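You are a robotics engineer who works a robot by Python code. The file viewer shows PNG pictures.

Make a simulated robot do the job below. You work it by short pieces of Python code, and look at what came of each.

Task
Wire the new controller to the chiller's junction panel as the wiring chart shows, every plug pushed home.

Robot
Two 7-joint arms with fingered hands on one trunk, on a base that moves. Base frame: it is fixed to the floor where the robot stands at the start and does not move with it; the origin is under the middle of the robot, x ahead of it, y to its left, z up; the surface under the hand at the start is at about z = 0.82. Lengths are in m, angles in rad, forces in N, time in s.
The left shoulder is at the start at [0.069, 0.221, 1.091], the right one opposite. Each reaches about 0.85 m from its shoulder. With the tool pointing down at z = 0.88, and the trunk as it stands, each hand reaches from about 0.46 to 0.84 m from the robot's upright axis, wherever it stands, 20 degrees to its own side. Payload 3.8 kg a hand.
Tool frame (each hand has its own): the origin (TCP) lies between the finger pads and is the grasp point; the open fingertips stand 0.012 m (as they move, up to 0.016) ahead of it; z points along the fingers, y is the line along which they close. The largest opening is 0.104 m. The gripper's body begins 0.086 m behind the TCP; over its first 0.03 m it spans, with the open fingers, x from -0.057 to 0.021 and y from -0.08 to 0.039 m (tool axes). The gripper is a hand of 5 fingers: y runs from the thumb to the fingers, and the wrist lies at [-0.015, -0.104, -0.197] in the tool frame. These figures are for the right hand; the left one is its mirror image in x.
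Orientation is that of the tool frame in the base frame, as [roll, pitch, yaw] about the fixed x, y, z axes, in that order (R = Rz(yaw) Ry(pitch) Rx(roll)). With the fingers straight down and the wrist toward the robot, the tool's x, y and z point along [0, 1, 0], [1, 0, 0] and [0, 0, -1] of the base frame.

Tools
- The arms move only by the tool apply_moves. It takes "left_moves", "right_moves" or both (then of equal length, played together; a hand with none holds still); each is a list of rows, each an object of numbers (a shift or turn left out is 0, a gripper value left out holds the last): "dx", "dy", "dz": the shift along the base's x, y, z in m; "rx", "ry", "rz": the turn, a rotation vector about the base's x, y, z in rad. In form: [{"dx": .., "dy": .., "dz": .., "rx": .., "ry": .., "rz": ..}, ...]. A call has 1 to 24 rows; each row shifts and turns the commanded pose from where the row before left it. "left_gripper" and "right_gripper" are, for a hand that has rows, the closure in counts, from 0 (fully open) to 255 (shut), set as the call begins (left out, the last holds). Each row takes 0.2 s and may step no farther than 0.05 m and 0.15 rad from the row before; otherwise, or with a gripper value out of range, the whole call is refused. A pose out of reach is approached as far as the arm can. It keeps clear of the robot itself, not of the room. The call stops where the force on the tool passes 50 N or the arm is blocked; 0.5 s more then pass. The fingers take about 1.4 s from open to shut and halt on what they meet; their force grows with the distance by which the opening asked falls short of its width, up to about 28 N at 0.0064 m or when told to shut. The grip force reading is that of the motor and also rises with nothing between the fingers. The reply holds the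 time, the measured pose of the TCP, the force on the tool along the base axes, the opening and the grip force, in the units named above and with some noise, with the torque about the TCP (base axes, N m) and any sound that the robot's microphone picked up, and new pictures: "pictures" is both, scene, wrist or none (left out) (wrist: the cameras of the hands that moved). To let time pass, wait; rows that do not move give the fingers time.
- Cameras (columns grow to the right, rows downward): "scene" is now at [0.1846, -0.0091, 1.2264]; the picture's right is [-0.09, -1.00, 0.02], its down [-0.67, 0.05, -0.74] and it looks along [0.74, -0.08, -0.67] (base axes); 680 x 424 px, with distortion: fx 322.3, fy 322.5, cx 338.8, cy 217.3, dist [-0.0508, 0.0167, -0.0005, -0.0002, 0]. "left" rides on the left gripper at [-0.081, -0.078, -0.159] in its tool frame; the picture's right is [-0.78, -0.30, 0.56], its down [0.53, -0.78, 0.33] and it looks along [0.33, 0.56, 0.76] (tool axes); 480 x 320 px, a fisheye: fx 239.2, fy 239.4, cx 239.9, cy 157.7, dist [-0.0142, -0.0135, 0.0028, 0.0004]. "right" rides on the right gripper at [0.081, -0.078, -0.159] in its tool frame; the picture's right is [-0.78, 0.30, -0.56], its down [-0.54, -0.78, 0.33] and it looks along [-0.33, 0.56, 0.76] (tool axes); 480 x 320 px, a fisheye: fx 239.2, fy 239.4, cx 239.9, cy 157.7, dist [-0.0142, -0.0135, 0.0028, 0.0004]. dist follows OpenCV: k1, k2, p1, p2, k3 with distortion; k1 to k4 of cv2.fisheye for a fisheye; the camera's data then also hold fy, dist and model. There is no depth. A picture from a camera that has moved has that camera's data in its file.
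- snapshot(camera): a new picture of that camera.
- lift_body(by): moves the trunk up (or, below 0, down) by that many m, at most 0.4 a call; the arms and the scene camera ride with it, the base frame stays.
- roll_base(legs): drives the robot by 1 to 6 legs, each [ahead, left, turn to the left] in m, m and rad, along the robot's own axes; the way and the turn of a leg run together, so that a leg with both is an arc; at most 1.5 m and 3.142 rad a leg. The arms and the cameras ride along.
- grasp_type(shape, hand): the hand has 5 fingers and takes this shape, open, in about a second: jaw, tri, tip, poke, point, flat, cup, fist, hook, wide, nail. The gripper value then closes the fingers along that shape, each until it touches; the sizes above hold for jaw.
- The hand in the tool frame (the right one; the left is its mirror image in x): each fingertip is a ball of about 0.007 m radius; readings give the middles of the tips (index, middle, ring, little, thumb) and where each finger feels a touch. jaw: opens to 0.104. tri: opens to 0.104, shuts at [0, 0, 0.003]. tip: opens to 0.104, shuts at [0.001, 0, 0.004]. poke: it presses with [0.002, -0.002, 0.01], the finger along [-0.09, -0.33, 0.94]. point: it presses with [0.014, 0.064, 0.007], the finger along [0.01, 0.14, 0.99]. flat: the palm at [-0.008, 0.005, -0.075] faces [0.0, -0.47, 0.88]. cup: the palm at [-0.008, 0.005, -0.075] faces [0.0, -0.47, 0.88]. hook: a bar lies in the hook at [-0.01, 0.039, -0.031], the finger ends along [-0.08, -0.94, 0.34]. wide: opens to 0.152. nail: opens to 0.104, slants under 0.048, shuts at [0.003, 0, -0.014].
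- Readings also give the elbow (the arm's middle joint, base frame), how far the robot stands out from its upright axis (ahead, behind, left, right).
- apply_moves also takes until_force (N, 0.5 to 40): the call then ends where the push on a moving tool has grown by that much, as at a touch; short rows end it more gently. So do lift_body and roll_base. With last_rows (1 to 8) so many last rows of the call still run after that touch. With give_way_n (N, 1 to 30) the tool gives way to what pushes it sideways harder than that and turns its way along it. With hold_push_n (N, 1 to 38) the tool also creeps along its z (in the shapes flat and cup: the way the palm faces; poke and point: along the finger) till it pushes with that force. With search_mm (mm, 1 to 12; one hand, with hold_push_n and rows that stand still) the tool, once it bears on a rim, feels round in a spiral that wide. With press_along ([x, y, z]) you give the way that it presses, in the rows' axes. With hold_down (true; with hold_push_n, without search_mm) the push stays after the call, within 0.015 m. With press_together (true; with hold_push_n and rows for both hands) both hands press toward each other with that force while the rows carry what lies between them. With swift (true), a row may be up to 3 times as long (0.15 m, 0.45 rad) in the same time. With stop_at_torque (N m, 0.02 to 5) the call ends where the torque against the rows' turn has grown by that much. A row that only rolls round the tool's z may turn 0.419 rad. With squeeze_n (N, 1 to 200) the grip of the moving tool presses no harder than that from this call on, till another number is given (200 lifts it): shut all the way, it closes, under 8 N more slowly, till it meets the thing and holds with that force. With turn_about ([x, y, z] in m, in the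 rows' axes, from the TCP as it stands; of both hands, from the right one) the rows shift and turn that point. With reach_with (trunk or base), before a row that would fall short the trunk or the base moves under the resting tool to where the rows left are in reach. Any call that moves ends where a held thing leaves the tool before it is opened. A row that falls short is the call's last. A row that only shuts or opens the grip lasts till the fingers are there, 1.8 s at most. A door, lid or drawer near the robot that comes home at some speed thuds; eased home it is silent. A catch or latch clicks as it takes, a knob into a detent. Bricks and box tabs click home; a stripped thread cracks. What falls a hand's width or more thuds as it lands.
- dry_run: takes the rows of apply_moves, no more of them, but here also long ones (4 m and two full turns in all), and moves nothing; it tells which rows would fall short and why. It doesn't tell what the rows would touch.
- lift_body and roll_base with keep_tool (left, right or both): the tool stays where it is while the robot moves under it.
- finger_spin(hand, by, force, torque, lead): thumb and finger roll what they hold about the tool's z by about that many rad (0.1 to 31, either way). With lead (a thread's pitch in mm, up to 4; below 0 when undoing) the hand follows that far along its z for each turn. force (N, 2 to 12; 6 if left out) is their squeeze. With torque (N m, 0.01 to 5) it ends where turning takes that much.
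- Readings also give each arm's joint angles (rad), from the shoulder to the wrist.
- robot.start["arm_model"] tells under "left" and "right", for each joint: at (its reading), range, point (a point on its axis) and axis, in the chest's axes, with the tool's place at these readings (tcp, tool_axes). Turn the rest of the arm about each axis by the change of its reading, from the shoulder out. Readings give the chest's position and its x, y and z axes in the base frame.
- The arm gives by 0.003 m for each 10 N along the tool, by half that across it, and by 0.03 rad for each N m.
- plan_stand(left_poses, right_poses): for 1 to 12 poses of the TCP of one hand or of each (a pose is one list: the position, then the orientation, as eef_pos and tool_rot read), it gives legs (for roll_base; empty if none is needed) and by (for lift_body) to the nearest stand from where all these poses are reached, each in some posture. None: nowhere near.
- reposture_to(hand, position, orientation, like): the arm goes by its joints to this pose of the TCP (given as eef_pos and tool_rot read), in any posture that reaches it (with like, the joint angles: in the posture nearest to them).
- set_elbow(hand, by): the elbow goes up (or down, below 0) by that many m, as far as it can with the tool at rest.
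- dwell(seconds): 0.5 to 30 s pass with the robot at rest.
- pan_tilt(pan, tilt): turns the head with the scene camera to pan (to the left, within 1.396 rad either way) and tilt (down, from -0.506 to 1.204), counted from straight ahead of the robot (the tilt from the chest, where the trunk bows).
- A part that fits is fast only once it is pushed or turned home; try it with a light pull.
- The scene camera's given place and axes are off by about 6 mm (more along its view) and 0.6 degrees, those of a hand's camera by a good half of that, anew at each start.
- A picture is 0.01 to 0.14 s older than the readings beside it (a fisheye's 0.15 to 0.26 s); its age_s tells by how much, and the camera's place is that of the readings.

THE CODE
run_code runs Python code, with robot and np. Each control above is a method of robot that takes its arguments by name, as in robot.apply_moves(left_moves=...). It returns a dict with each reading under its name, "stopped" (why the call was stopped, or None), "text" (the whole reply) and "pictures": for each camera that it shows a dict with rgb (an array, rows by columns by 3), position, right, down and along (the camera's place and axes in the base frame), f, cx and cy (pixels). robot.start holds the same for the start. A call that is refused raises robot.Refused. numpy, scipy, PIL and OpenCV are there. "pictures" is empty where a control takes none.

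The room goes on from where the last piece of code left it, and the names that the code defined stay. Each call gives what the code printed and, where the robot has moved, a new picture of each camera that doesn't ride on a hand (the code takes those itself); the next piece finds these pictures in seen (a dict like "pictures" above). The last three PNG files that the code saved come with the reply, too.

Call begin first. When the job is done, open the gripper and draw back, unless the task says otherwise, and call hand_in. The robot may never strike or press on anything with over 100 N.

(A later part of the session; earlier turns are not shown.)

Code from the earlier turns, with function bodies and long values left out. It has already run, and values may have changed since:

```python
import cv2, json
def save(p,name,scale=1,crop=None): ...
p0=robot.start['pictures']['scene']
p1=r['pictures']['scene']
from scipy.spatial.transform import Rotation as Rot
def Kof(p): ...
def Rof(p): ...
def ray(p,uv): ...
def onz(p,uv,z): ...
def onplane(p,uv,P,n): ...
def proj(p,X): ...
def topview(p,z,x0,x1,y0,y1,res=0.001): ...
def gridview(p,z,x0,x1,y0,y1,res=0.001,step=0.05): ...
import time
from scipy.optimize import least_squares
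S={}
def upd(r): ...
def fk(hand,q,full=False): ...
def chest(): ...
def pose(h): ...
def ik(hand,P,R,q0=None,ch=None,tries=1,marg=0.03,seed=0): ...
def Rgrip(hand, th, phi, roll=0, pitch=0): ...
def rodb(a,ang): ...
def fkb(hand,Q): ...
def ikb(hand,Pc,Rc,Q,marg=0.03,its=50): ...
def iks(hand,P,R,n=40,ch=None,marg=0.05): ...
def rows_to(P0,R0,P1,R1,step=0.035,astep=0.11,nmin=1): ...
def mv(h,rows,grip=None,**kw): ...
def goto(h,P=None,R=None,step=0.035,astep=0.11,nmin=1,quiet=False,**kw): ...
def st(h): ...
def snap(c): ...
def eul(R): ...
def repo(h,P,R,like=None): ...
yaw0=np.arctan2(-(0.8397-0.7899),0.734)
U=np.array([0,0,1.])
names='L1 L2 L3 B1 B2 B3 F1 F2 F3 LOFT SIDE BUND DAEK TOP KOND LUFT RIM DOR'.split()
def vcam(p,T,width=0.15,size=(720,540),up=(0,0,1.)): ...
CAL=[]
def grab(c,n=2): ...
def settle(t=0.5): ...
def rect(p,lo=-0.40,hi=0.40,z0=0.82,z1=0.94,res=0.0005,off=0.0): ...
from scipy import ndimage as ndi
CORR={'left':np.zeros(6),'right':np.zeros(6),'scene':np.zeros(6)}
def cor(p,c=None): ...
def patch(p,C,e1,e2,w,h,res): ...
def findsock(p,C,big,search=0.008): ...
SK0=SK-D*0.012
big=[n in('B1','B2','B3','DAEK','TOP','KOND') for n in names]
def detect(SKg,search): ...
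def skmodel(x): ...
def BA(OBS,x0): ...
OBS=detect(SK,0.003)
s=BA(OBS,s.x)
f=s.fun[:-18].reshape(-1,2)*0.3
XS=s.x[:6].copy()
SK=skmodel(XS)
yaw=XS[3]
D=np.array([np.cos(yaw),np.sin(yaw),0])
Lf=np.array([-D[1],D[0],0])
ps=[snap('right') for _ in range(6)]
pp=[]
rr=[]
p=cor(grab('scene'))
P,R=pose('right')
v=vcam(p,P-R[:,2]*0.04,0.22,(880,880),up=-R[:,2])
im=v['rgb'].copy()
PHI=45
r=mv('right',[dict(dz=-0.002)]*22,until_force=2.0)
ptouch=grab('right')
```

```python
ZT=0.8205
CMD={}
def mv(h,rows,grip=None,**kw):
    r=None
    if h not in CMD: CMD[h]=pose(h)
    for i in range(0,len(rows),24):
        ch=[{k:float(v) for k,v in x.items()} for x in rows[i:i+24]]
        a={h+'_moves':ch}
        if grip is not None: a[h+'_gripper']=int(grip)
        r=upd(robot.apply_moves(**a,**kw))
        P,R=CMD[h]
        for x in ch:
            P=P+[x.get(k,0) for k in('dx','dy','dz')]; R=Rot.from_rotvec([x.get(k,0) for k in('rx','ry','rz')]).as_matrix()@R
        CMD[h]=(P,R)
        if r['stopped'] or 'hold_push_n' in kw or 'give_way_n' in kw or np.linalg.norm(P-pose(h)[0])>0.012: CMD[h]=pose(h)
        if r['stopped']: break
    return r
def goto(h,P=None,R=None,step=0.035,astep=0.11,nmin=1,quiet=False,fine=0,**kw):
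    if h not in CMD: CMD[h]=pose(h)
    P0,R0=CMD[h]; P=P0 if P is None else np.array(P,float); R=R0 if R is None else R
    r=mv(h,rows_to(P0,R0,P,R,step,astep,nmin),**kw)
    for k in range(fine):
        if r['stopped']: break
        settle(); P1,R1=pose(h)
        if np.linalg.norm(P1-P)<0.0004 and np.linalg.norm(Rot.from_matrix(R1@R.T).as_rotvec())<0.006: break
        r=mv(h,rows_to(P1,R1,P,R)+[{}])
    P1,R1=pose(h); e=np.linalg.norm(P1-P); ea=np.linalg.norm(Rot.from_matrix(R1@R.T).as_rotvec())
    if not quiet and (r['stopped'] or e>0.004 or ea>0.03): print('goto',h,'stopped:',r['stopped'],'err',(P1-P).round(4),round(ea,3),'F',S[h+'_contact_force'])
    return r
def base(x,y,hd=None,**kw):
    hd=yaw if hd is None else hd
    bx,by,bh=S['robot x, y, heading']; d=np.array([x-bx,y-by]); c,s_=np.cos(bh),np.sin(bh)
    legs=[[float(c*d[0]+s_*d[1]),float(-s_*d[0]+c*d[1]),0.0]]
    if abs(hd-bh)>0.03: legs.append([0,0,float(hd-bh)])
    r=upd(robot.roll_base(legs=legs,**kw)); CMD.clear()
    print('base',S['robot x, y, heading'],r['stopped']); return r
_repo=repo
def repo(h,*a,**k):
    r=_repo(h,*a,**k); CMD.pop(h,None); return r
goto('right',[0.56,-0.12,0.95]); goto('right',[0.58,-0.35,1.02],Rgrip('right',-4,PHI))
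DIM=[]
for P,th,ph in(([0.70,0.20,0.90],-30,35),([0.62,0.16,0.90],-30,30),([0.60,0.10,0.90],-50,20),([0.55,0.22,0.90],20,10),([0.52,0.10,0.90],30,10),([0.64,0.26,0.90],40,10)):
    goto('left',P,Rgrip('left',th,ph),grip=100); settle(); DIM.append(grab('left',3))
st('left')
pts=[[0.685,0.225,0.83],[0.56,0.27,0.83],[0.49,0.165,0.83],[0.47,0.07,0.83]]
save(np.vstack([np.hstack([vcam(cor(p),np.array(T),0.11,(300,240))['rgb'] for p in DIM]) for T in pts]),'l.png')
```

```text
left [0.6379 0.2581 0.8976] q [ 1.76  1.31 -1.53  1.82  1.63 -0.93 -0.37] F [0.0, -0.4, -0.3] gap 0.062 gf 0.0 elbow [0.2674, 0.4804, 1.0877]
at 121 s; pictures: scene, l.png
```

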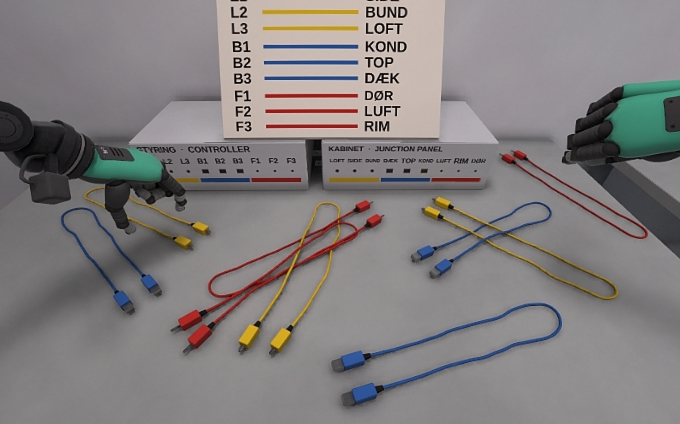

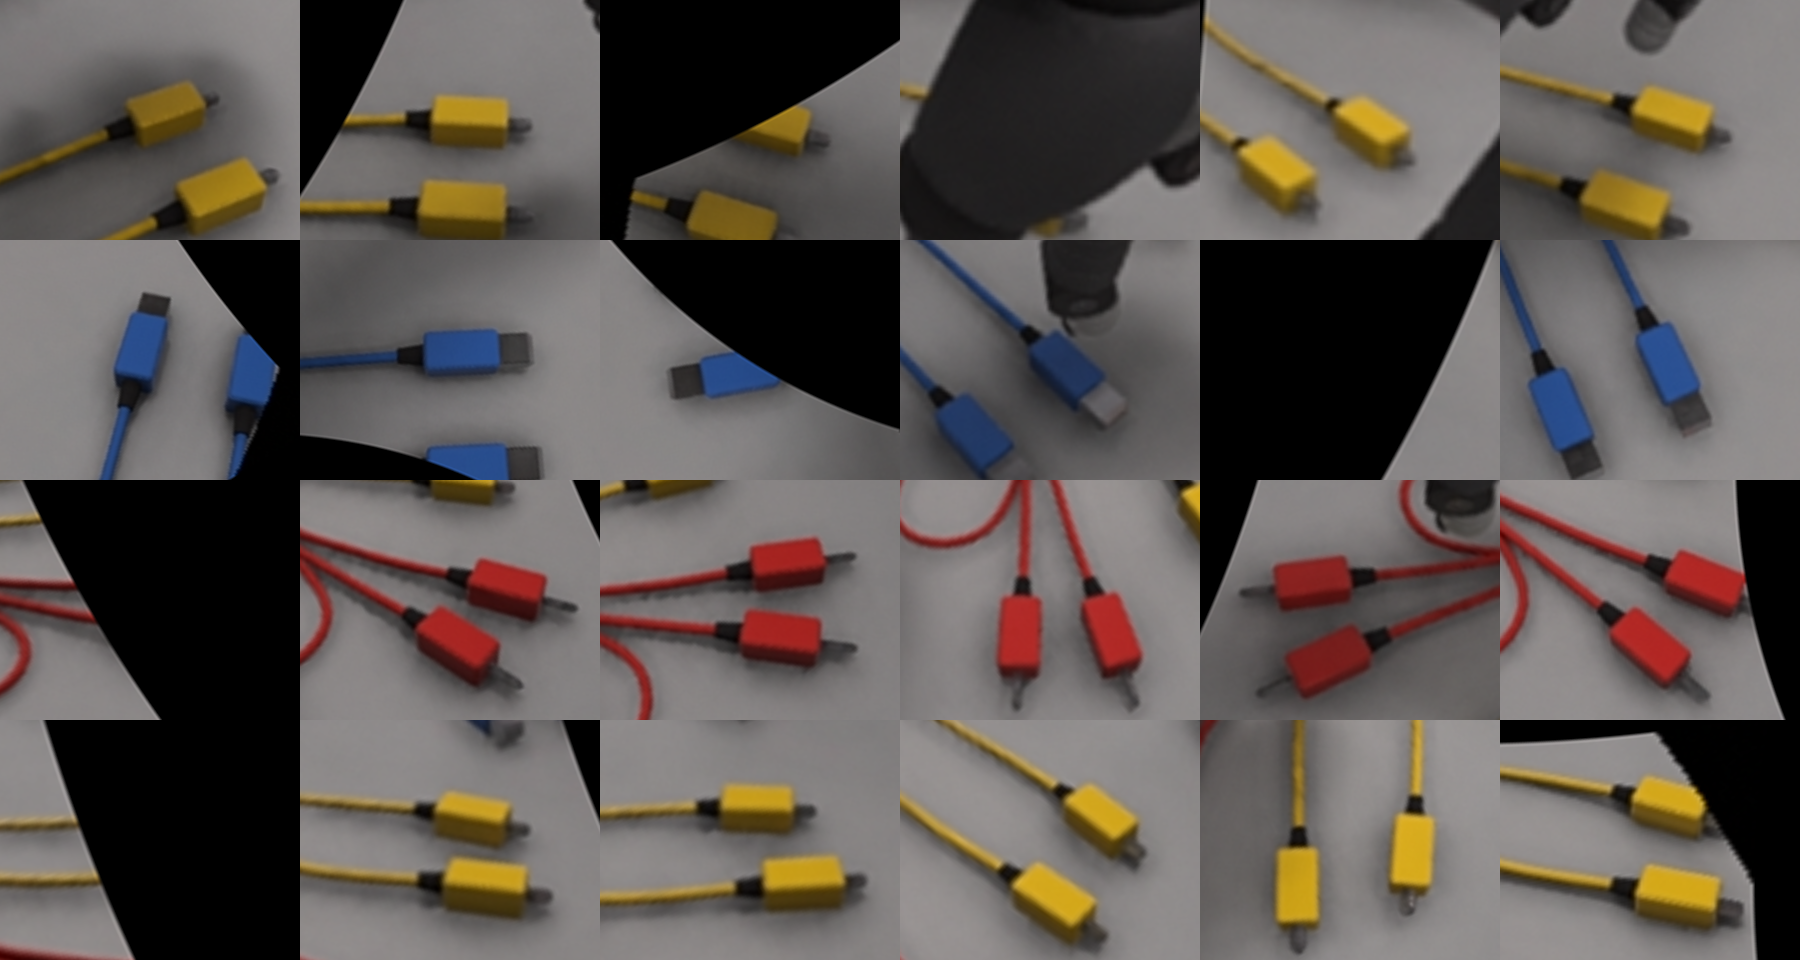

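```python
from scipy.special import ndtr
from scipy.spatial import ConvexHull
WB={'left':np.array([1/1.045,1,1/0.995]),'right':np.array([1/0.955,1,1/1.04]),'scene':np.array([1/1.005,1,1.])}
def chroma(rgb,col,cam):
    a=rgb.astype(np.float32)*WB[cam]
    return a@{'Y':np.array([.5,.5,-1]),'R':np.array([1,-.5,-.5]),'B':np.array([-.5,-.5,1])}[col]
PD={'Y':dict(L=.028,W=.015,H=.014,pl=.0095,pw=.0055,ph=.0055),'R':dict(L=.028,W=.015,H=.014,pl=.014,pw=.0035,ph=.0035),'B':dict(L=.028,W=.015,H=.012,pl=.012,pw=.0117,ph=.008)}
SG=np.array([[i,j,k] for i in(-1,1) for j in(-1,1) for k in(-1,1)])
def sdpoly(V,Q):
    V=V[ConvexHull(V,qhull_options='QJ').vertices]; A=V; E=np.roll(V,-1,0)-V
    W=Q[:,None]-A[None]; t=np.clip((W*E).sum(2)/np.maximum((E*E).sum(1),1e-12),0,1)
    d=np.sqrt(((W-t[...,None]*E)**2).sum(2).min(1)); ins=(E[:,0]*W[...,1]-E[:,1]*W[...,0]>=0).all(1)
    return np.where(ins,-d,d)
CIRC=np.array([[0,np.cos(a),np.sin(a)] for a in np.arange(8)*np.pi/4])
def bootpts(d): return np.vstack([CIRC*0.0042-[d['L']/2,0,0],CIRC*0.0028-[d['L']/2+0.009,0,0]])
def pinpts(d,col):
    if col=='B': return SG*[d['pl']/2,d['pw']/2,d['ph']/2]+[d['L']/2+d['pl']/2,0,0]
    return np.vstack([CIRC*d['pw']/2+[d['L']/2,0,0],CIRC*d['pw']/2+[d['L']/2+d['pl'],0,0]])
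SIG={'left':0.8,'right':1.25,'scene':0.75}
def basis(p,Q,C,R,d,col,sig,rr=0.0012):
    hs=np.array([d['L'],d['W'],d['H']])/2; oc=R.T@(p['position']-C); pxm=p['f']/np.linalg.norm(oc)
    V=proj(p,C+(SG*(hs-rr))@R.T); sd=sdpoly(V,Q)-rr*pxm; m=ndtr(-sd/sig)
    V=proj(p,C+(SG*hs)@R.T); ws=[]
    for k in range(3):
        if abs(oc[k])>hs[k]*1.2: ws.append(ndtr(-sdpoly(V[SG[:,k]==np.sign(oc[k])],Q)/(sig+0.3))+1e-9)
    ws=np.array(ws); ws/=ws.sum(0)
    if oc[0]<-hs[0]: m=m*ndtr(sdpoly(proj(p,C+bootpts(d)@R.T),Q)/sig)
    if oc[0]>hs[0]: m=m*ndtr(sdpoly(proj(p,C+pinpts(d,col)@R.T),Q)/sig)
    return (ws*m).T,sd
def roi(p,C,R,d,col,mar=3.5,occ=None):
    V=proj(p,C+(SG*[d['L']/2,d['W']/2,d['H']/2])@R.T); H,W=p['rgb'].shape[:2]
    lo=np.maximum(np.floor(V.min(0)-mar-1),0).astype(int); hi=np.minimum(np.ceil(V.max(0)+mar+1),[W-1,H-1]).astype(int)
    u,v=np.meshgrid(np.arange(lo[0],hi[0]+1),np.arange(lo[1],hi[1]+1)); Q=np.c_[u.ravel(),v.ravel()].astype(float)
    if len(Q)==0: return Q,None
    k=sdpoly(V,Q)<mar
    k&=sdpoly(proj(p,C+np.vstack([CIRC*0.0035-[d['L']/2+0.007,0,0],CIRC*0.006-[d['L']/2+0.03,0,0]])@R.T),Q)>0.5
    if occ is not None: k&=~occ(Q)
    Q=Q[k]; return Q,chroma(p['rgb'][Q[:,1].astype(int),Q[:,0].astype(int)],col,p['cam'])
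def imres(p,Q,y,C,R,d,col,sig=None):
    B,sd=basis(p,Q,C,R,d,col,sig or SIG[p['cam']]); top=np.percentile(y,85)
    n=B.shape[1]; tot=B.sum(1); a0=(tot@y)/max(tot@tot,1e-6)
    a=np.linalg.solve(B.T@B+0.5*np.eye(n),B.T@y+0.5*a0); a=np.clip(a,0.3*top,1.3*top)
    return (B@a-y)/max(top,10)
def Rz(t): return Rot.from_euler('z',t).as_matrix()
def fit_table(ps,col,xy,th,free_z=False,d=None,outer=3):
    d=d or PD[col]; x=np.array([xy[0],xy[1],np.radians(th),ZT+d['H']/2])
    n=4 if free_z else 3
    for o in range(outer):
        C=np.array([x[0],x[1],x[3]]); rs=[roi(p,C,Rz(x[2]),d,col,6 if o==0 else 3.5) for p in ps]
        def f(z):
            xx=x.copy(); xx[:n]+=z*np.array([.001,.001,.03,.001])[:n]
            return np.concatenate([imres(p,Q,y,np.array([xx[0],xx[1],xx[3]]),Rz(xx[2]),d,col,2.0 if o==0 else None) for p,(Q,y) in zip(ps,rs) if len(Q)>20])
        s=least_squares(f,np.zeros(n),jac=lambda z:np.array([(f(z+0.03*e)-f(z-0.03*e))/0.06 for e in np.eye(n)]).T,loss='soft_l1',f_scale=0.15,max_nfev=12)
        x[:n]+=s.x*np.array([.001,.001,.03,.001])[:n]
    return np.array([x[0],x[1],x[3]]),np.degrees(x[2]),np.sqrt(np.mean(s.fun**2))
def drawplug(v,C,R,col,im=None,c=(0,255,0)):
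    im=v['rgb'].copy() if im is None else im; d=PD[col]
    V=proj(v,C+(SG*[d['L']/2,d['W']/2,d['H']/2])@R.T)
    for i in range(8):
        for j in range(i):
            if np.abs(SG[i]-SG[j]).sum()==2: cv2.line(im,tuple((V[i]*16).astype(int).tolist()),tuple((V[j]*16).astype(int).tolist()),c,1,cv2.LINE_AA,4)
    V=proj(v,C+pinpts(d,col)@R.T); V=V[ConvexHull(V).vertices]
    cv2.polylines(im,[(V*16).astype(np.int32)],True,(0,255,255),1,cv2.LINE_AA,4)
    return im
def findplugs(p,x0=0.3,x1=0.97,y0=-0.63,y1=0.65):
    out=[]; res=0.001; im=topview(p,ZT+0.008,x0,x1,y0,y1,res); g=im.mean(2)
    for col,thr in(('Y',55),('R',55),('B',40)):
        c=chroma(im,col,p['cam']); a=im.astype(int); m=c>thr
        if col=='Y': m&=a[...,1]>0.6*a[...,0]
        if col=='R': m&=a[...,1]<0.5*a[...,0]
        m=cv2.morphologyEx(m.astype(np.uint8),cv2.MORPH_OPEN,cv2.getStructuringElement(cv2.MORPH_ELLIPSE,(11,11)))
        lab,n=ndi.label(m)
        for k in range(1,n+1):
            v,u=np.nonzero(lab==k)
            if 220<len(v)<1400: out.append((col,x1-v.mean()*res,y1-u.mean()*res,len(v)))
    return out
psc=cor(CAL[-1])
for o in findplugs(psc): print(o[0],np.round(o[1:],3))
```

```text
Y [   0.845    0.317 1235.   ]
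Y [   0.826   -0.079 1335.   ]
Y [  0.736  -0.251 778.   ]
Y [  0.708  -0.222 722.   ]
Y [  0.687   0.219 586.   ]
Y [  0.651   0.241 552.   ]
Y [  0.466   0.095 517.   ]
Y [  0.458   0.052 497.   ]
R [  0.918  -0.503 547.   ]
R [  0.903  -0.469 677.   ]
R [   0.835    0.091 1180.   ]
R [   0.814   -0.304 1102.   ]
R [  0.735  -0.09  554.   ]
R [  0.691  -0.106 502.   ]
R [  0.493   0.182 557.   ]
R [  0.468   0.162 511.   ]
B [  0.605  -0.183 488.   ]
B [  0.572  -0.204 452.   ]
B [  0.564   0.267 406.   ]
B [  0.533   0.297 391.   ]
B [  0.425  -0.042 438.   ]
B [  0.384  -0.052 416.   ]
at 121 s; pictures: none, as the robot has not moved
```

```python
DC=[cor(p) for p in DIM]
def fitdim(col,xy,th,views):
    ps=[DC[i] for i in views]; d=dict(PD[col]); ini=[fit_table([p],col,xy,th) for p in ps]
    for i in ini: print('  ',i[0],round(i[1],1),round(i[2],3))
    for o in range(2):
        rs=[roi(p,i[0],Rz(np.radians(i[1])),d,col,4) for p,i in zip(ps,ini)]
        def f(z):
            dd=dict(d); dd['L']+=z[0]*.001; dd['W']+=z[1]*.001; dd['H']+=z[2]*.001; out=[]
            for k,(p,i,(Q,y)) in enumerate(zip(ps,ini,rs)):
                w=z[4+3*k:7+3*k]; out.append(imres(p,Q,y,np.array([i[0][0]+w[0]*.001,i[0][1]+w[1]*.001,ZT+dd['H']/2]),Rz(np.radians(i[1]+w[2])),dd,col,SIG['left']+0.2*z[3]))
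            return np.concatenate(out)
        n=4+3*len(ps); s=least_squares(f,np.zeros(n),jac=lambda z:np.array([(f(z+0.05*e)-f(z-0.05*e))/0.1 for e in np.eye(n)]).T,loss='soft_l1',f_scale=0.15,max_nfev=8)
        break
    print(col,s.x[:4],np.sqrt(np.mean(s.fun**2)))
    return [drawplug(vcam(p,i[0],0.07,(300,240)),i[0],Rz(np.radians(i[1])),col) for p,i in zip(ps,ini)]
t=time.time()
ims=[fitdim('Y',(0.464,0.095),165,[1,2,3,4]),fitdim('R',(0.49,0.182),125,[1,2,3,4]),fitdim('B',(0.562,0.265),-135,[0,1,3,5]),fitdim('Y',(0.684,0.217),-125,[0,1,4,5])]
print(time.time()-t)
save(np.vstack([np.hstack(i) for i in ims]),'l.png')
```

```text
[0.4647 0.0985 0.8275] 153.5 0.077
   [0.4652 0.097  0.8275] 154.2 0.069
   [0.4617 0.0965 0.8275] 154.1 0.059
   [0.4623 0.0949 0.8275] 154.2 0.071
Y [-0.1924 -0.2992 -2.2172  2.308 ] 0.031253889564560954
   [0.4929 0.1841 0.8275] 125.2 0.068
   [0.4931 0.1831 0.8275] 126.1 0.075
   [0.49   0.1825 0.8275] 126.3 0.064
   [0.4908 0.1811 0.8275] 125.8 0.079
R [-0.6415 -0.4408 -1.9447  2.0429] 0.02915215693029806
   [0.5599 0.2634 0.8265] -133.6 0.065
   [0.5594 0.2645 0.8265] -133.7 0.07
   [0.5583 0.264  0.8265] -134.4 0.068
   [0.5614 0.2638 0.8265] -133.8 0.059
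B [-0.5156 -0.6514  0.6935  2.8091] 0.03454513607736035
   [0.6833 0.218  0.8275] -119.3 0.104
   [0.6825 0.2183 0.8275] -121.1 0.08
   [0.6823 0.2159 0.8275] -121.5 0.079
   [0.6855 0.2165 0.8275] -121.5 0.069
Y [-0.5371  0.2735 -2.5106  2.1478] 0.042574951049815575
28.121423482894897
at 121 s; pictures: l.png
```

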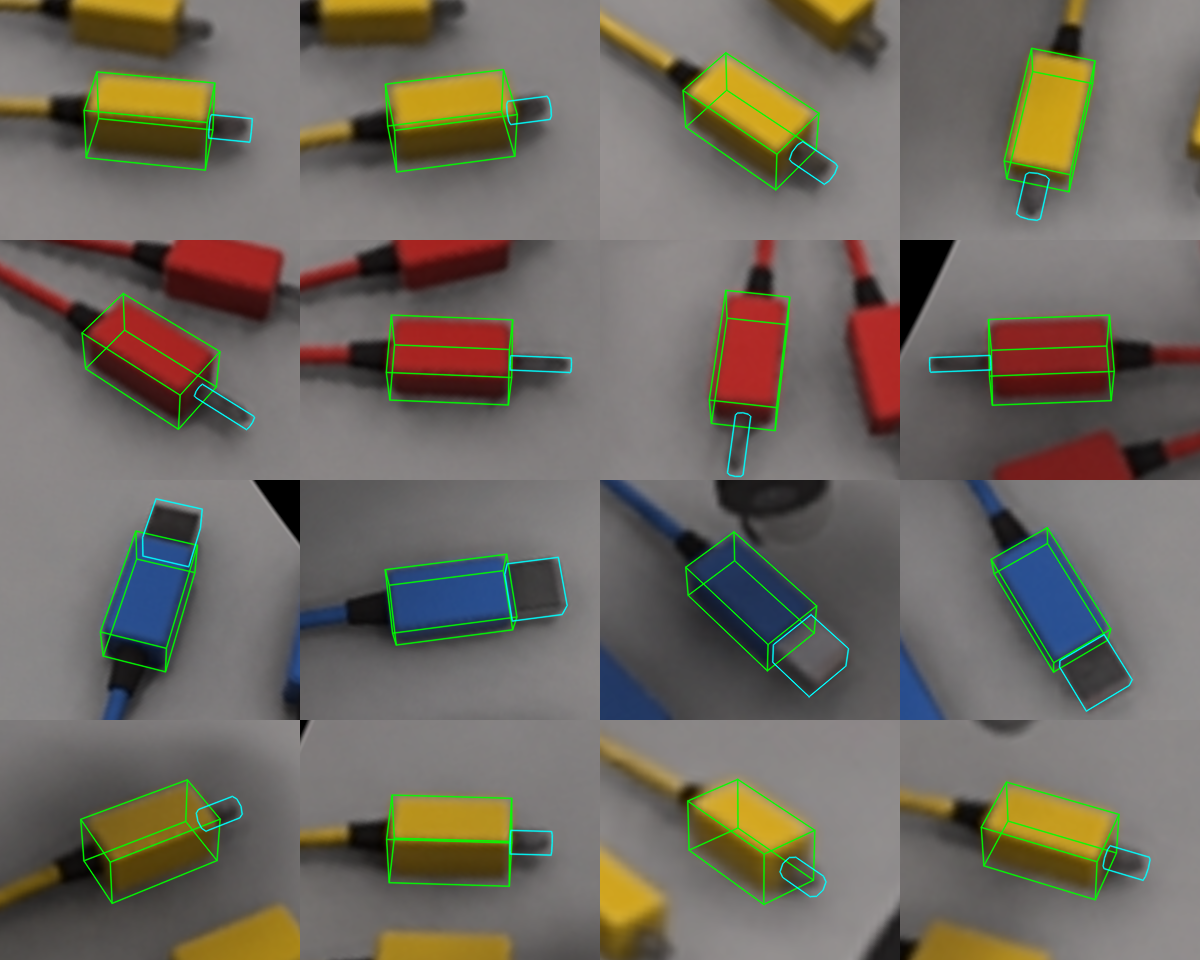

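```python
for c in 'YRB': PD[c].update(L=.0277,W=.0148,H=.012)
PD['B']['H']=0.0123
SIG.update(left=1.2,right=1.55,scene=0.9)
goto('left',[0.60,0.36,1.02],Rgrip('left',-4,PHI))
goto('right',[0.58,-0.1,1.2],Rgrip('right',-4,35),grip=217); settle(); st('right'); print(S['right_fingertips'])
r=upd(robot.pan_tilt(pan=-0.2,tilt=0.0))
p=cor(grab('scene',3)); P,R=pose('right'); G=Rgrip('right',-4,35)
Rp=R@G.T@Rz(np.radians(-4)); Rp=R@Rgrip('right',0,PHI).T
print('cam in plug frame',Rp.T@(p['position']-P))
def tipmid(h):
    t=np.array(S[h+'_fingertips']); return (t[0]+t[4])/2
Cp=P+R@tipmid('right')-Rp[:,2]*0.0015
v=vcam(p,P+U*0.015,0.14,(840,600)); im=v['rgb'].copy()
for k in(-1,0,1): drawplug(v,Cp+Rp[:,1]*0.036*k+Rp[:,0]*0.004,Rp,'Y',im)
save(im,'r.png')
p=cor(grab('right',3)); v=vcam(p,P+U*0.015,0.14,(840,600)); im=v['rgb'].copy()
for k in(-1,0,1): drawplug(v,Cp+Rp[:,1]*0.036*k+Rp[:,0]*0.004,Rp,'Y',im)
save(im,'r2.png')
r=upd(robot.pan_tilt(pan=0,tilt=0.55))
```

```text
right [ 0.5807 -0.0982  1.202 ] q [ 2.58  0.78 -1.74  1.69  2.15 -1.03 -0.81] F [-0.3, -1.0, -0.2] gap 0.0151 gf 0.1 elbow [0.2645, -0.4213, 1.2543]
[[-0.0001, 0.0153, 0.0044], [-0.0085, -0.0043, -0.0472], [-0.0245, -0.0072, -0.0544], [-0.0366, -0.0086, -0.0614], [0.0006, -0.0161, 0.0024]]
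cam in plug frame [-0.349   0.0454  0.0156]
at 129 s; pictures: scene, r.png, r2.png
```

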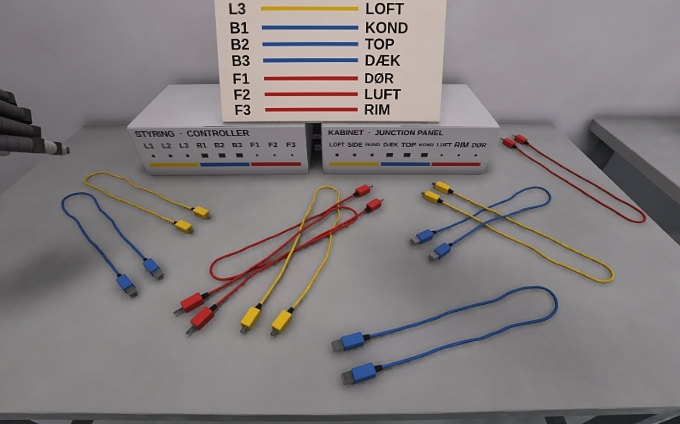

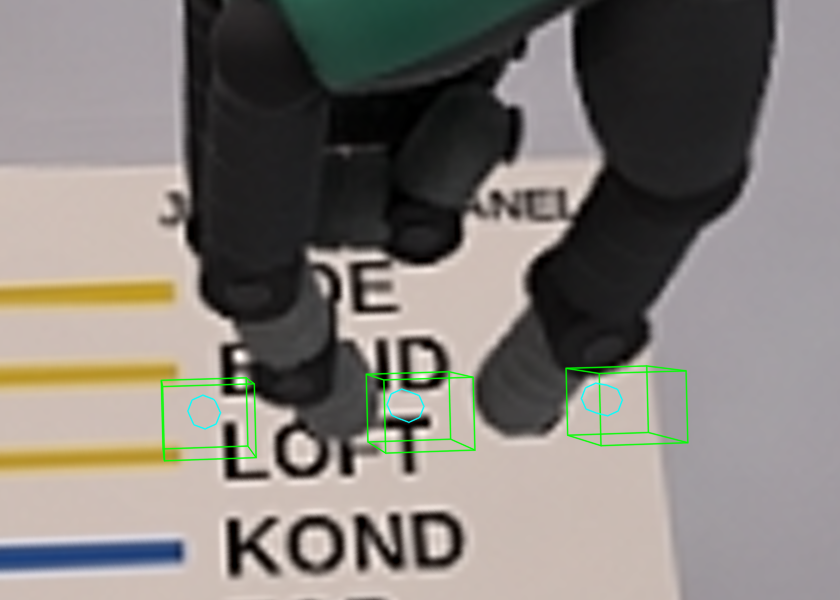

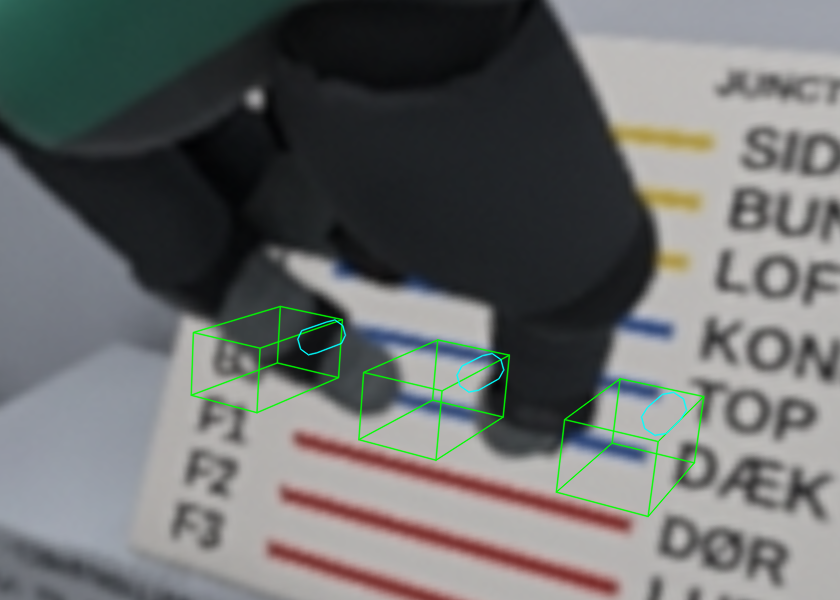

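```python
def relocate(p,SKg=None,search=0.012):
    # planar shift + yaw of the panels from one picture, with the socket height kept
    SKg=SK if SKg is None else SKg
    ob=[(j,findsock(p,SKg[j],big[j],search)) for j in range(18)]; ob=[(j,o[0]) for j,o in ob if o is not None]
    def f(z):
        x=XS.copy(); x[0]+=z[0]; x[1]+=z[1]; x[3]+=z[2]; x[2]+=z[3]
        return np.r_[(proj(p,skmodel(x)[[j for j,_ in ob]])-np.array([o for _,o in ob])).ravel(),z[3]/0.003]
    s=least_squares(f,np.zeros(4),loss='soft_l1',f_scale=0.3,x_scale=0.001)
    return s.x,len(ob),np.sqrt(np.mean(s.fun**2))
for p in (p0,p1,CAL[-1],grab('scene')):
    p['cam']='scene'; print(relocate(cor(p)))
def fingocc(p,extra=0.0015):
    h=p['cam']; P,R=p['tool']; t=p['tips']; sx=1 if h=='right' else -1
    i0,t0=t[0],t[4]
    balls=[[(i0,0.0072),(i0+[0,0.008,-0.008],0.008),(i0+[0.003*sx,0.012,-0.028],0.009)],[(t0,0.0078),(t0+[0,-0.012,-0.016],0.0105),(t0+[0.002*sx,-0.026,-0.05],0.013),(t0+[0.008*sx,-0.03,-0.075],0.019)]]
    def occ(Q,which=(1,)):
        d=ray(p,Q); o=p['position']; m=np.zeros(len(Q),bool)
        for w in which:
            b=balls[w]
            for (a,ra),(c,rc) in zip(b[:-1],b[1:]):
                for s_ in np.linspace(0,1,6):
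                    X=P+R@(a+(c-a)*s_)-o; m|=np.linalg.norm(np.cross(d,X),axis=1)<ra+(rc-ra)*s_+extra
        return m
    return occ
def fit_table(ps,col,xy,th,outer=3,occ=None):
    d=PD[col]; x=np.array([xy[0],xy[1],np.radians(th)]); z0=ZT+d['H']/2; sc=np.array([.001,.001,.03])
    for o in range(outer):
        rs=[roi(p,np.r_[x[:2],z0],Rz(x[2]),d,col,8 if o==0 else 4,occ) for p in ps]
        def f(z):
            xx=x+z*sc
            return np.concatenate([imres(p,Q,y,np.r_[xx[:2],z0],Rz(xx[2]),d,col,SIG[p['cam']]*(1.7 if o==0 else 1)) for p,(Q,y) in zip(ps,rs) if len(Q)>20])
        s=least_squares(f,np.zeros(3),jac=lambda z:np.array([(f(z+0.03*e)-f(z-0.03*e))/0.06 for e in np.eye(3)]).T,loss='soft_l1',f_scale=0.15,max_nfev=10)
        x=x+s.x*sc
    return np.r_[x[:2],z0],np.degrees(x[2]),np.sqrt(np.mean(s.fun**2))
psc=cor(CAL[-1])
C,th,e=fit_table([psc],'Y',(0.706,-0.221),45); print(C,th,e)
TIP={'right':np.array([0,-0.0004,0.0035]),'left':np.array([0,0.0003,0.003])}
def grasp_pose(h,C,th,back=0.004,phi=None,dz=0.0):
    R=Rgrip(h,th,PHI if phi is None else phi); t=np.radians(th)
    return np.array([C[0],C[1],ZT+0.0078+dz])-back*np.array([np.cos(t),np.sin(t),0])-R@TIP[h],R
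P,R=grasp_pose('right',C,th)
goto('right',[0.62,-0.2,1.0],Rgrip('right',20,PHI),grip=188); goto('right',P+U*0.05,R); goto('right',P+U*0.025,R); settle(); st('right')
p=cor(grab('right',3)); C2,th2,e=fit_table([p],'Y',C[:2],th,occ=fingocc(p)); print(C2,th2,e)
v=vcam(p,C2+U*0.01,0.12); save(drawplug(v,C2,Rz(np.radians(th2)),'Y'),'r.png')
```

```text
(array([-0.    , -0.    , -0.0003, -0.0004]), 18, np.float64(0.04063633244505598))
(array([-0.001 ,  0.0001, -0.    ,  0.0002]), 18, np.float64(0.03838888984789233))
(array([ 0.,  0., -0., -0.]), 18, np.float64(0.025356078738929932))
(array([ 0.0001, -0.    , -0.    , -0.0001]), 18, np.float64(0.024303207007322934))
[ 0.708  -0.2225  0.8265] 46.828344753098804 0.09712388153735702
right [ 0.7029 -0.2285  0.8549] q [ 1.58  0.56 -1.4   0.66  2.39 -1.54 -2.7 ] F [0.5, -0.3, -0.3] gap 0.0264 gf 0.0 elbow [0.3642, -0.375, 1.0411]
[ 0.7077 -0.2218  0.8265] 47.38067100597332 0.08144015074919604
at 134 s; pictures: scene, r.png
```

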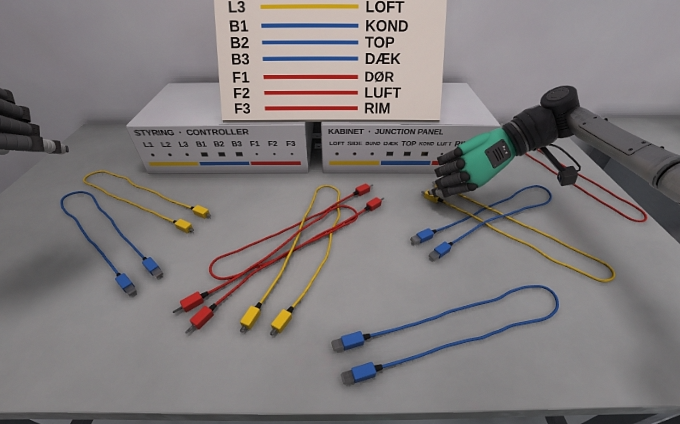

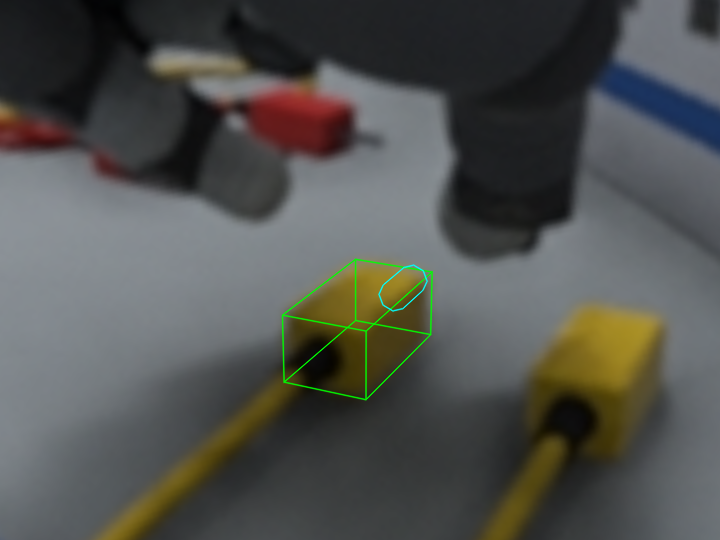

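```python
h='right'
P,R=grasp_pose(h,(C+C2)/2,(th+th2)/2)
goto(h,P+U*0.006,R,step=0.01,fine=1,until_force=4); st(h)
r=mv(h,[dict(dz=-0.001)]*9,until_force=1.5); print(r['stopped']); st(h)
zt=pose(h)[0][2]
mv(h,[dict(dz=0.0007),{},{}]); st(h)
pa=cor(grab(h,2))
r=mv(h,[{}],grip=255); settle(); st(h); print(S[h+'_fingertips']); print(r['text'][-400:])
pb=cor(grab(h,2))
P0=pose(h)[0]
r=goto(h,P0+U*0.05,step=0.01); settle(); st(h); print(S[h+'_fingertips'])
pc=cor(grab(h,3))
save(np.hstack([vcam(p,p['tool'][0],0.08,(480,400))['rgb'] for p in(pa,pb,pc)]),'r.png')
```

```text
right [ 0.7021 -0.2268  0.8362] q [ 1.55  0.53 -1.39  0.62  2.38 -1.54 -2.74] F [-0.3, -0.4, -0.2] gap 0.0264 gf 0.0 elbow [0.365, -0.3679, 1.0335]
stopped in row 8 (right hand): the force on the tool changed by as much as was asked; the commanded pose now lies on the row's line, as far along as the tool got
right [ 0.7042 -0.2257  0.8304] q [ 1.54  0.52 -1.39  0.59  2.37 -1.55 -2.76] F [0.3, 0.6, -0.7] gap 0.0263 gf 0.1 elbow [0.3685, -0.3634, 1.0332]
right [ 0.702  -0.2261  0.832 ] q [ 1.54  0.52 -1.39  0.6   2.37 -1.55 -2.75] F [0.0, -0.5, -0.1] gap 0.0263 gf 0.0 elbow [0.3675, -0.364, 1.0317]
right [ 0.702  -0.2259  0.8319] q [ 1.54  0.52 -1.39  0.6   2.37 -1.55 -2.75] F [0.7, -0.8, -0.1] gap 0.0079 gf 28.2 elbow [0.3675, -0.364, 1.0317]
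[[0.0014, 0.0109, 0.0038], [-0.0078, -0.0025, -0.0576], [-0.0236, -0.0067, -0.0637], [-0.0355, -0.0063, -0.0689], [-0.0011, -0.0126, 0.0017]]

right_elbow: [0.3675, -0.364, 1.0317]
right joints allow a turn about the tool's z of: [2.443, -0.349]
trunk travel left (down, up): [-0.174, 0.282]
robot x, y, heading: [0.0602, -0.0035, -0.069]
stands out: [0.699, 0.366, 0.569, 0.4]
chest position: [0.0898, -0.0053, 1.0989]
chest axes: [[0.9762, -0.0636, -0.2071], [0.065, 0.9979, -0.0001], [0.2067, -0.0134, 0.9783]]
head pan, tilt: [0.0, 0.548]
right [ 0.7003 -0.2284  0.8834] q [ 1.6   0.59 -1.35  0.73  2.35 -1.56 -2.64] F [0.1, -0.2, 0.0] gap 0.008 gf 27.7 elbow [0.3591, -0.3825, 1.0503]
[[0.0014, 0.0109, 0.0038], [-0.0081, -0.0016, -0.0585], [-0.0248, -0.0043, -0.0665], [-0.0365, -0.0039, -0.07], [0.0022, -0.0136, 0.0016]]
at 145 s; pictures: scene, r.png
```

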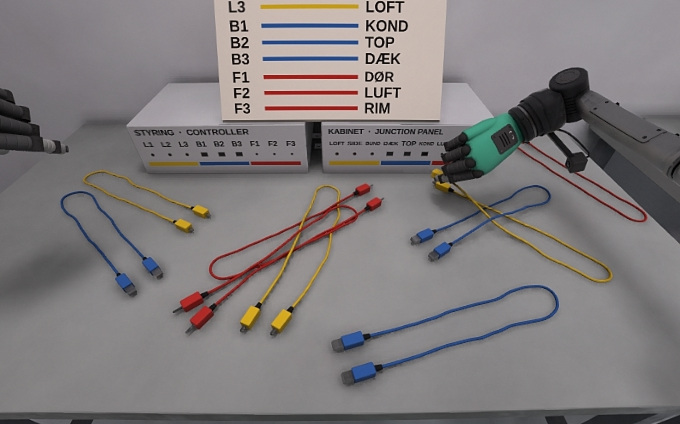

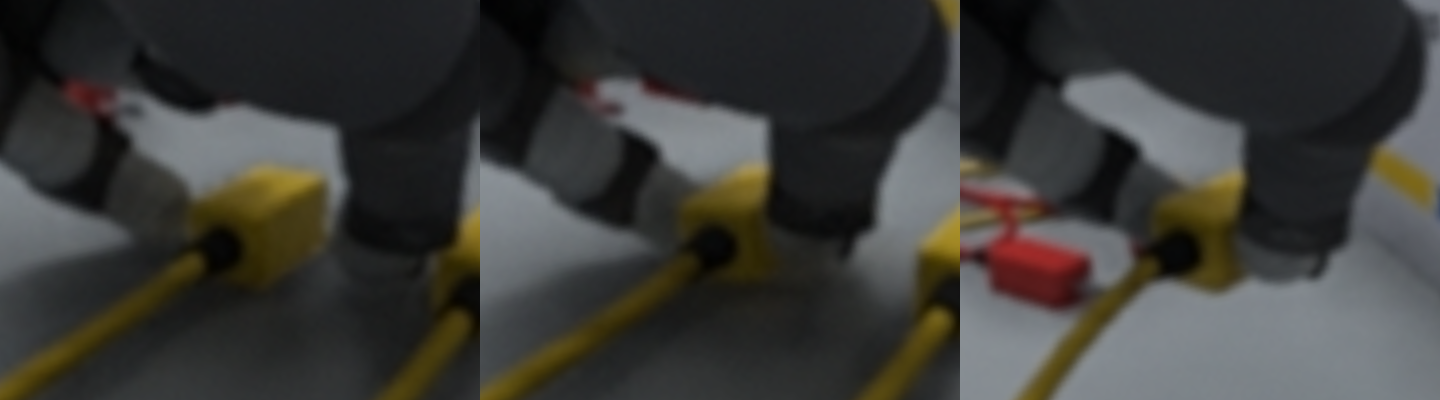

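```python
def Rnom(h,phi=None): return Rgrip(h,0,PHI if phi is None else phi).T   # plug axes in the tool frame
def fit_hand(ps,h,col,x0=None,prior=(2.0,1.5,1.0,6,8,5),outer=3,phi=None):
    # x: offset mm along plug fwd/left/up from the nominal place, roll/pitch/yaw deg
    d=PD[col]; Rn=Rnom(h,phi); C0=TIP[h]+Rn@np.array([0.004,0,-0.0025]); x=np.zeros(6) if x0 is None else np.array(x0,float); xp=x.copy()
    def tp(x): return C0+Rn@x[:3]*0.001,Rn@Rot.from_euler('xyz',x[3:],degrees=True).as_matrix()
    def wp(p,x): P,R=p['tool']; c,r=tp(x); return P+R@c,R@r
    for o in range(outer):
        rs=[roi(p,*wp(p,x),d,col,7 if o==0 else 4.5,p.get('occ')) for p in ps]
        def f(z):
            return np.r_[np.concatenate([imres(p,Q,y,*wp(p,z),d,col,SIG[p['cam']]*(1.5 if o==0 else 1)) for p,(Q,y) in zip(ps,rs) if len(Q)>20]),0.25*(z-xp)/np.array(prior)]
        st_=np.array([.05,.05,.05,.2,.2,.2])
        s=least_squares(f,x,jac=lambda z:np.array([(f(z+e)-f(z-e))/(2*e.sum()) for e in np.diag(st_)]).T,loss='soft_l1',f_scale=0.15,max_nfev=10,x_scale=st_)
        x=s.x
    return x,tp(x),np.sqrt(np.mean(s.fun**2)),np.sqrt(np.diag(np.linalg.inv(s.jac.T@s.jac)))*0.25
def showhand(p,cr,col,w=0.07,size=(480,400)):
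    P,R=p['tool']; v=vcam(p,P+R@cr[0],w,size); im=v['rgb'].copy()
    im=np.clip(im.astype(float)*1.5,0,255).astype(np.uint8)
    if p.get('occ') is not None:
        u,vv=np.meshgrid(np.arange(0,size[0],8),np.arange(0,size[1],8)); Qv=np.c_[u.ravel(),vv.ravel()]
        m=p['occ'](proj(p,v['position']+ray(v,Qv)*0.2))
        for q in Qv[m]: im[q[1],q[0]]=(255,0,255)
    return drawplug(v,P+R@cr[0],R@cr[1],col,im)
pc['occ']=fingocc(pc)
x,cr,e,sd=fit_hand([pc],h,'Y'); print(x,e,sd)
im1=showhand(pc,cr,'Y')
goto(h,[0.68,-0.2,0.98],Rgrip(h,45,PHI)); goto(h,[0.58,-0.12,1.03],Rgrip(h,55,PHI)); settle(); st(h)
pe=cor(grab(h,3)); pe['occ']=fingocc(pe); x2,cr2,e,sd=fit_hand([pe],h,'Y'); print(x2,e,sd)
pf=cor(grab('scene',3)); pf['tool']=pose(h)
save(np.hstack([im1,showhand(pe,cr2,'Y'),showhand(pf,cr2,'Y',0.09)]),'r.png')
```

```text
[  2.8746  -1.5173  -1.8252   8.7638  -2.542  -11.9063] 0.0816188395562966 [2.6967 1.7727 1.1901 2.6625 1.4526 2.5501]
right [ 0.5774 -0.1204  1.0318] q [ 1.76  0.86 -1.29  1.54  2.43 -1.4  -2.13] F [-0.1, -0.3, -0.2] gap 0.0078 gf 27.4 elbow [0.3119, -0.4434, 1.0939]
[ 5.4498  0.8301  0.5734 -3.618  -2.7889  5.3519] 0.13056876430670514 [2.3861 1.2239 0.8223 2.4899 0.8744 1.1594]
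at 148 s; pictures: scene, r.png
```

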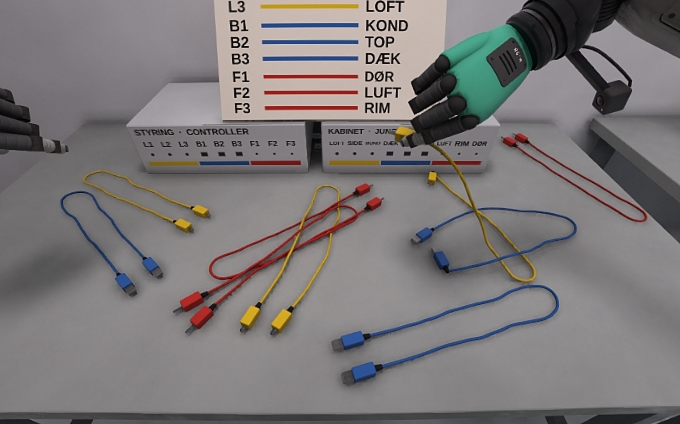

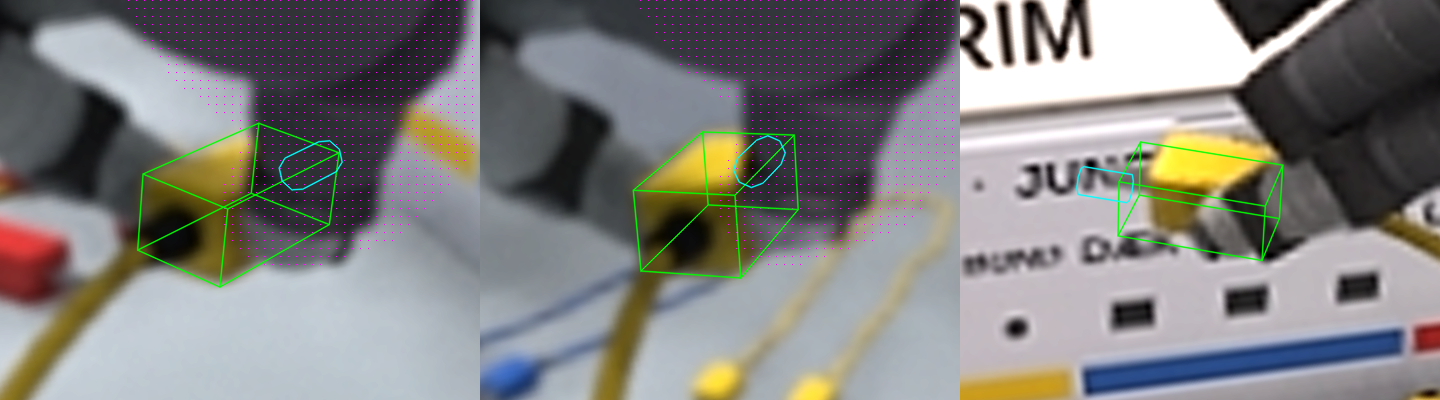

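```python
IDX={n:i for i,n in enumerate(names)}
FILLED={}
def sock_offset(p,near=None):
    ob=[]
    for j in range(18):
        if names[j] in FILLED or np.linalg.norm(SK[j]-p['position'])>0.40: continue
        o=findsock(p,SK[j],big[j],0.004)
        if o is not None: ob.append((j,o[0]))
    if not ob: return np.zeros(3),[],0
    js=[j for j,_ in ob]; uv=np.array([o for _,o in ob])
    f=lambda z:np.r_[(proj(p,SK[js]+z*0.001)-uv).ravel()/0.2,z/1.5]
    s=least_squares(f,np.zeros(3),loss='soft_l1')
    return s.x*0.001,[names[j] for j in js],np.sqrt(np.mean(s.fun[:-3]**2))*0.2
def fingocc(p,extra=0.0008):
    h=p['cam']; P,R=p['tool']; sx=1 if h=='right' else -1; t0=p['tips'][4]*[0,1,0]+[0,-0.0015,0.002]
    b=[(t0,0.0075),(t0+[0,-0.012,-0.016],0.009),(t0+[0,-0.026,-0.05],0.010)]
    def occ(Q):
        d=ray(p,Q); o=p['position']; m=np.zeros(len(Q),bool)
        for (a,ra),(c,rc) in zip(b[:-1],b[1:]):
            for s_ in np.linspace(0,1,8):
                X=P+R@(a+(c-a)*s_)-o; m|=np.linalg.norm(np.cross(d,X),axis=1)<ra+(rc-ra)*s_+extra
        return m
    return occ
def tool_for(cr,col,tip,Rp):
    R=Rp@cr[1].T; d=PD[col]
    return np.array(tip)-R@(cr[0]+cr[1][:,0]*(d['L']/2+d['pl'])),R
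j=IDX['SIDE']; col='Y'; RP=Rz(yaw)
Rn=Rnom(h); crn=(TIP[h]+Rn@np.array([0.004,0,-0.0025]),Rn)
P,R=tool_for(crn,col,SK[j]-D*0.015,RP)
goto(h,P-D*0.08+U*0.05,R); goto(h,P,R,step=0.02,fine=2); settle(); st(h)
p=cor(grab(h,4)); p['occ']=fingocc(p); x,cr,e,sd=fit_hand([p],h,col,prior=(1.0,1.5,1.0,1.5,3,1.5)); print(x,e,sd)
off=sock_offset(p); print(off)
v=vcam(p,SK[j],0.2,(800,400)); im=v['rgb'].copy()
for u in proj(v,SK+off[0]): cv2.circle(im,(int(u[0]),int(u[1])),3,(0,255,0),1)
save(np.hstack([showhand(p,cr,col),im]),'r.png')
```

```text
right [ 0.7534 -0.0747  0.8746] q [ 1.78  0.56 -1.75  1.4   1.58 -0.42 -1.01] F [0.1, 0.0, -0.4] gap 0.0079 gf 27.7 elbow [0.3681, -0.3754, 1.084]
[-0.8238 -0.8037 -1.5728  3.5286  1.3517 -0.9888] 0.260001682415811 [1.5751 0.8794 0.6094 2.2157 0.7749 1.2281]
(array([-0.0003,  0.0007, -0.0017]), ['B3', 'F1', 'F2', 'F3', 'BUND'], np.float64(0.07877386287647524))
at 155 s; pictures: scene, r.png
```

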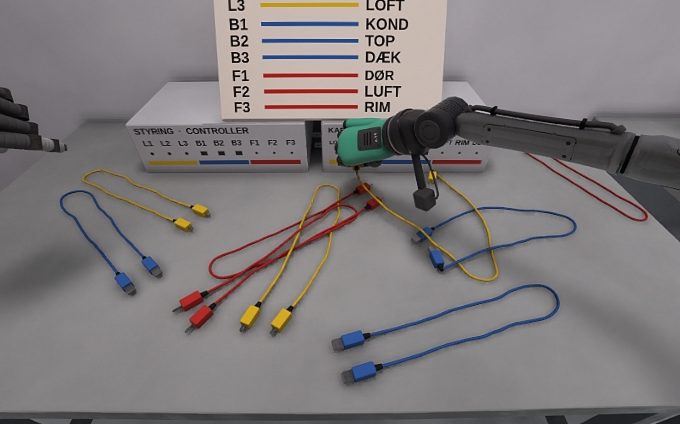

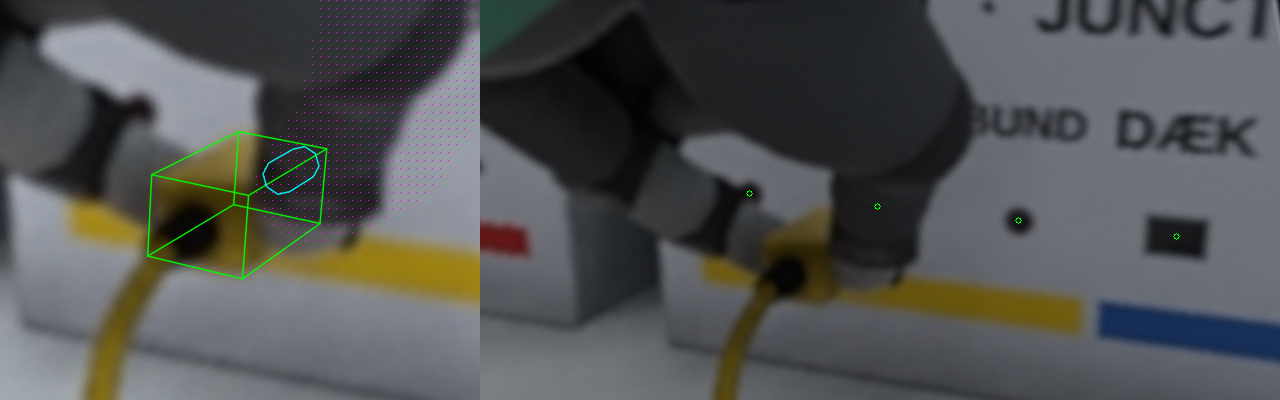

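```python
def fingocc(p,extra=0.001):
    h=p['cam']; P,R=p['tool']; sx=1 if h=='right' else -1; t0=p['tips'][4]*[0,1,0]+[0,-0.002,0.003]
    b=[(t0,0.008),(t0+[0.002*sx,-0.009,-0.016],0.009),(t0+[0.004*sx,-0.019,-0.05],0.010)]
    def occ(Q):
        d=ray(p,Q); o=p['position']; m=np.zeros(len(Q),bool)
        for (a,ra),(c,rc) in zip(b[:-1],b[1:]):
            for s_ in np.linspace(0,1,8):
                X=P+R@(a+(c-a)*s_)-o; m|=np.linalg.norm(np.cross(d,X),axis=1)<ra+(rc-ra)*s_+extra
        return m
    return occ
ims=[]
for q in (pa,pb,pc,pe):
    q['occ']=fingocc(q); x,cr,e,sd=fit_hand([q],h,col,prior=(1.0,1.5,1.0,1.5,3,1.5)); print(x,e,sd); ims.append(showhand(q,cr,col,0.06,(400,340)))
save(np.hstack(ims),'r.png')
```

```text
[-0.3062 -0.5011 -0.6534  1.6474 -1.6884 -0.9672] 0.11835624156699169 [0.9562 0.4801 0.3332 1.2107 0.5351 0.7973]
[-0.0029 -2.3941  0.0102 -0.1006 -1.5502  0.1415] 0.08087067759528557 [0.8892 0.5207 0.3531 1.2514 0.7285 0.963 ]
[ 0.0099 -1.7234 -1.292   0.9363  0.1454 -5.1127] 0.12331505820319388 [0.9281 0.5758 0.377  1.5452 0.7028 1.2489]
[ 2.9574 -0.6458  1.4619 -5.1265 -2.1136  4.5891] 0.11302648849929776 [2.5588 1.2942 0.8697 2.145  0.7937 1.1251]
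at 155 s; pictures: r.png
```

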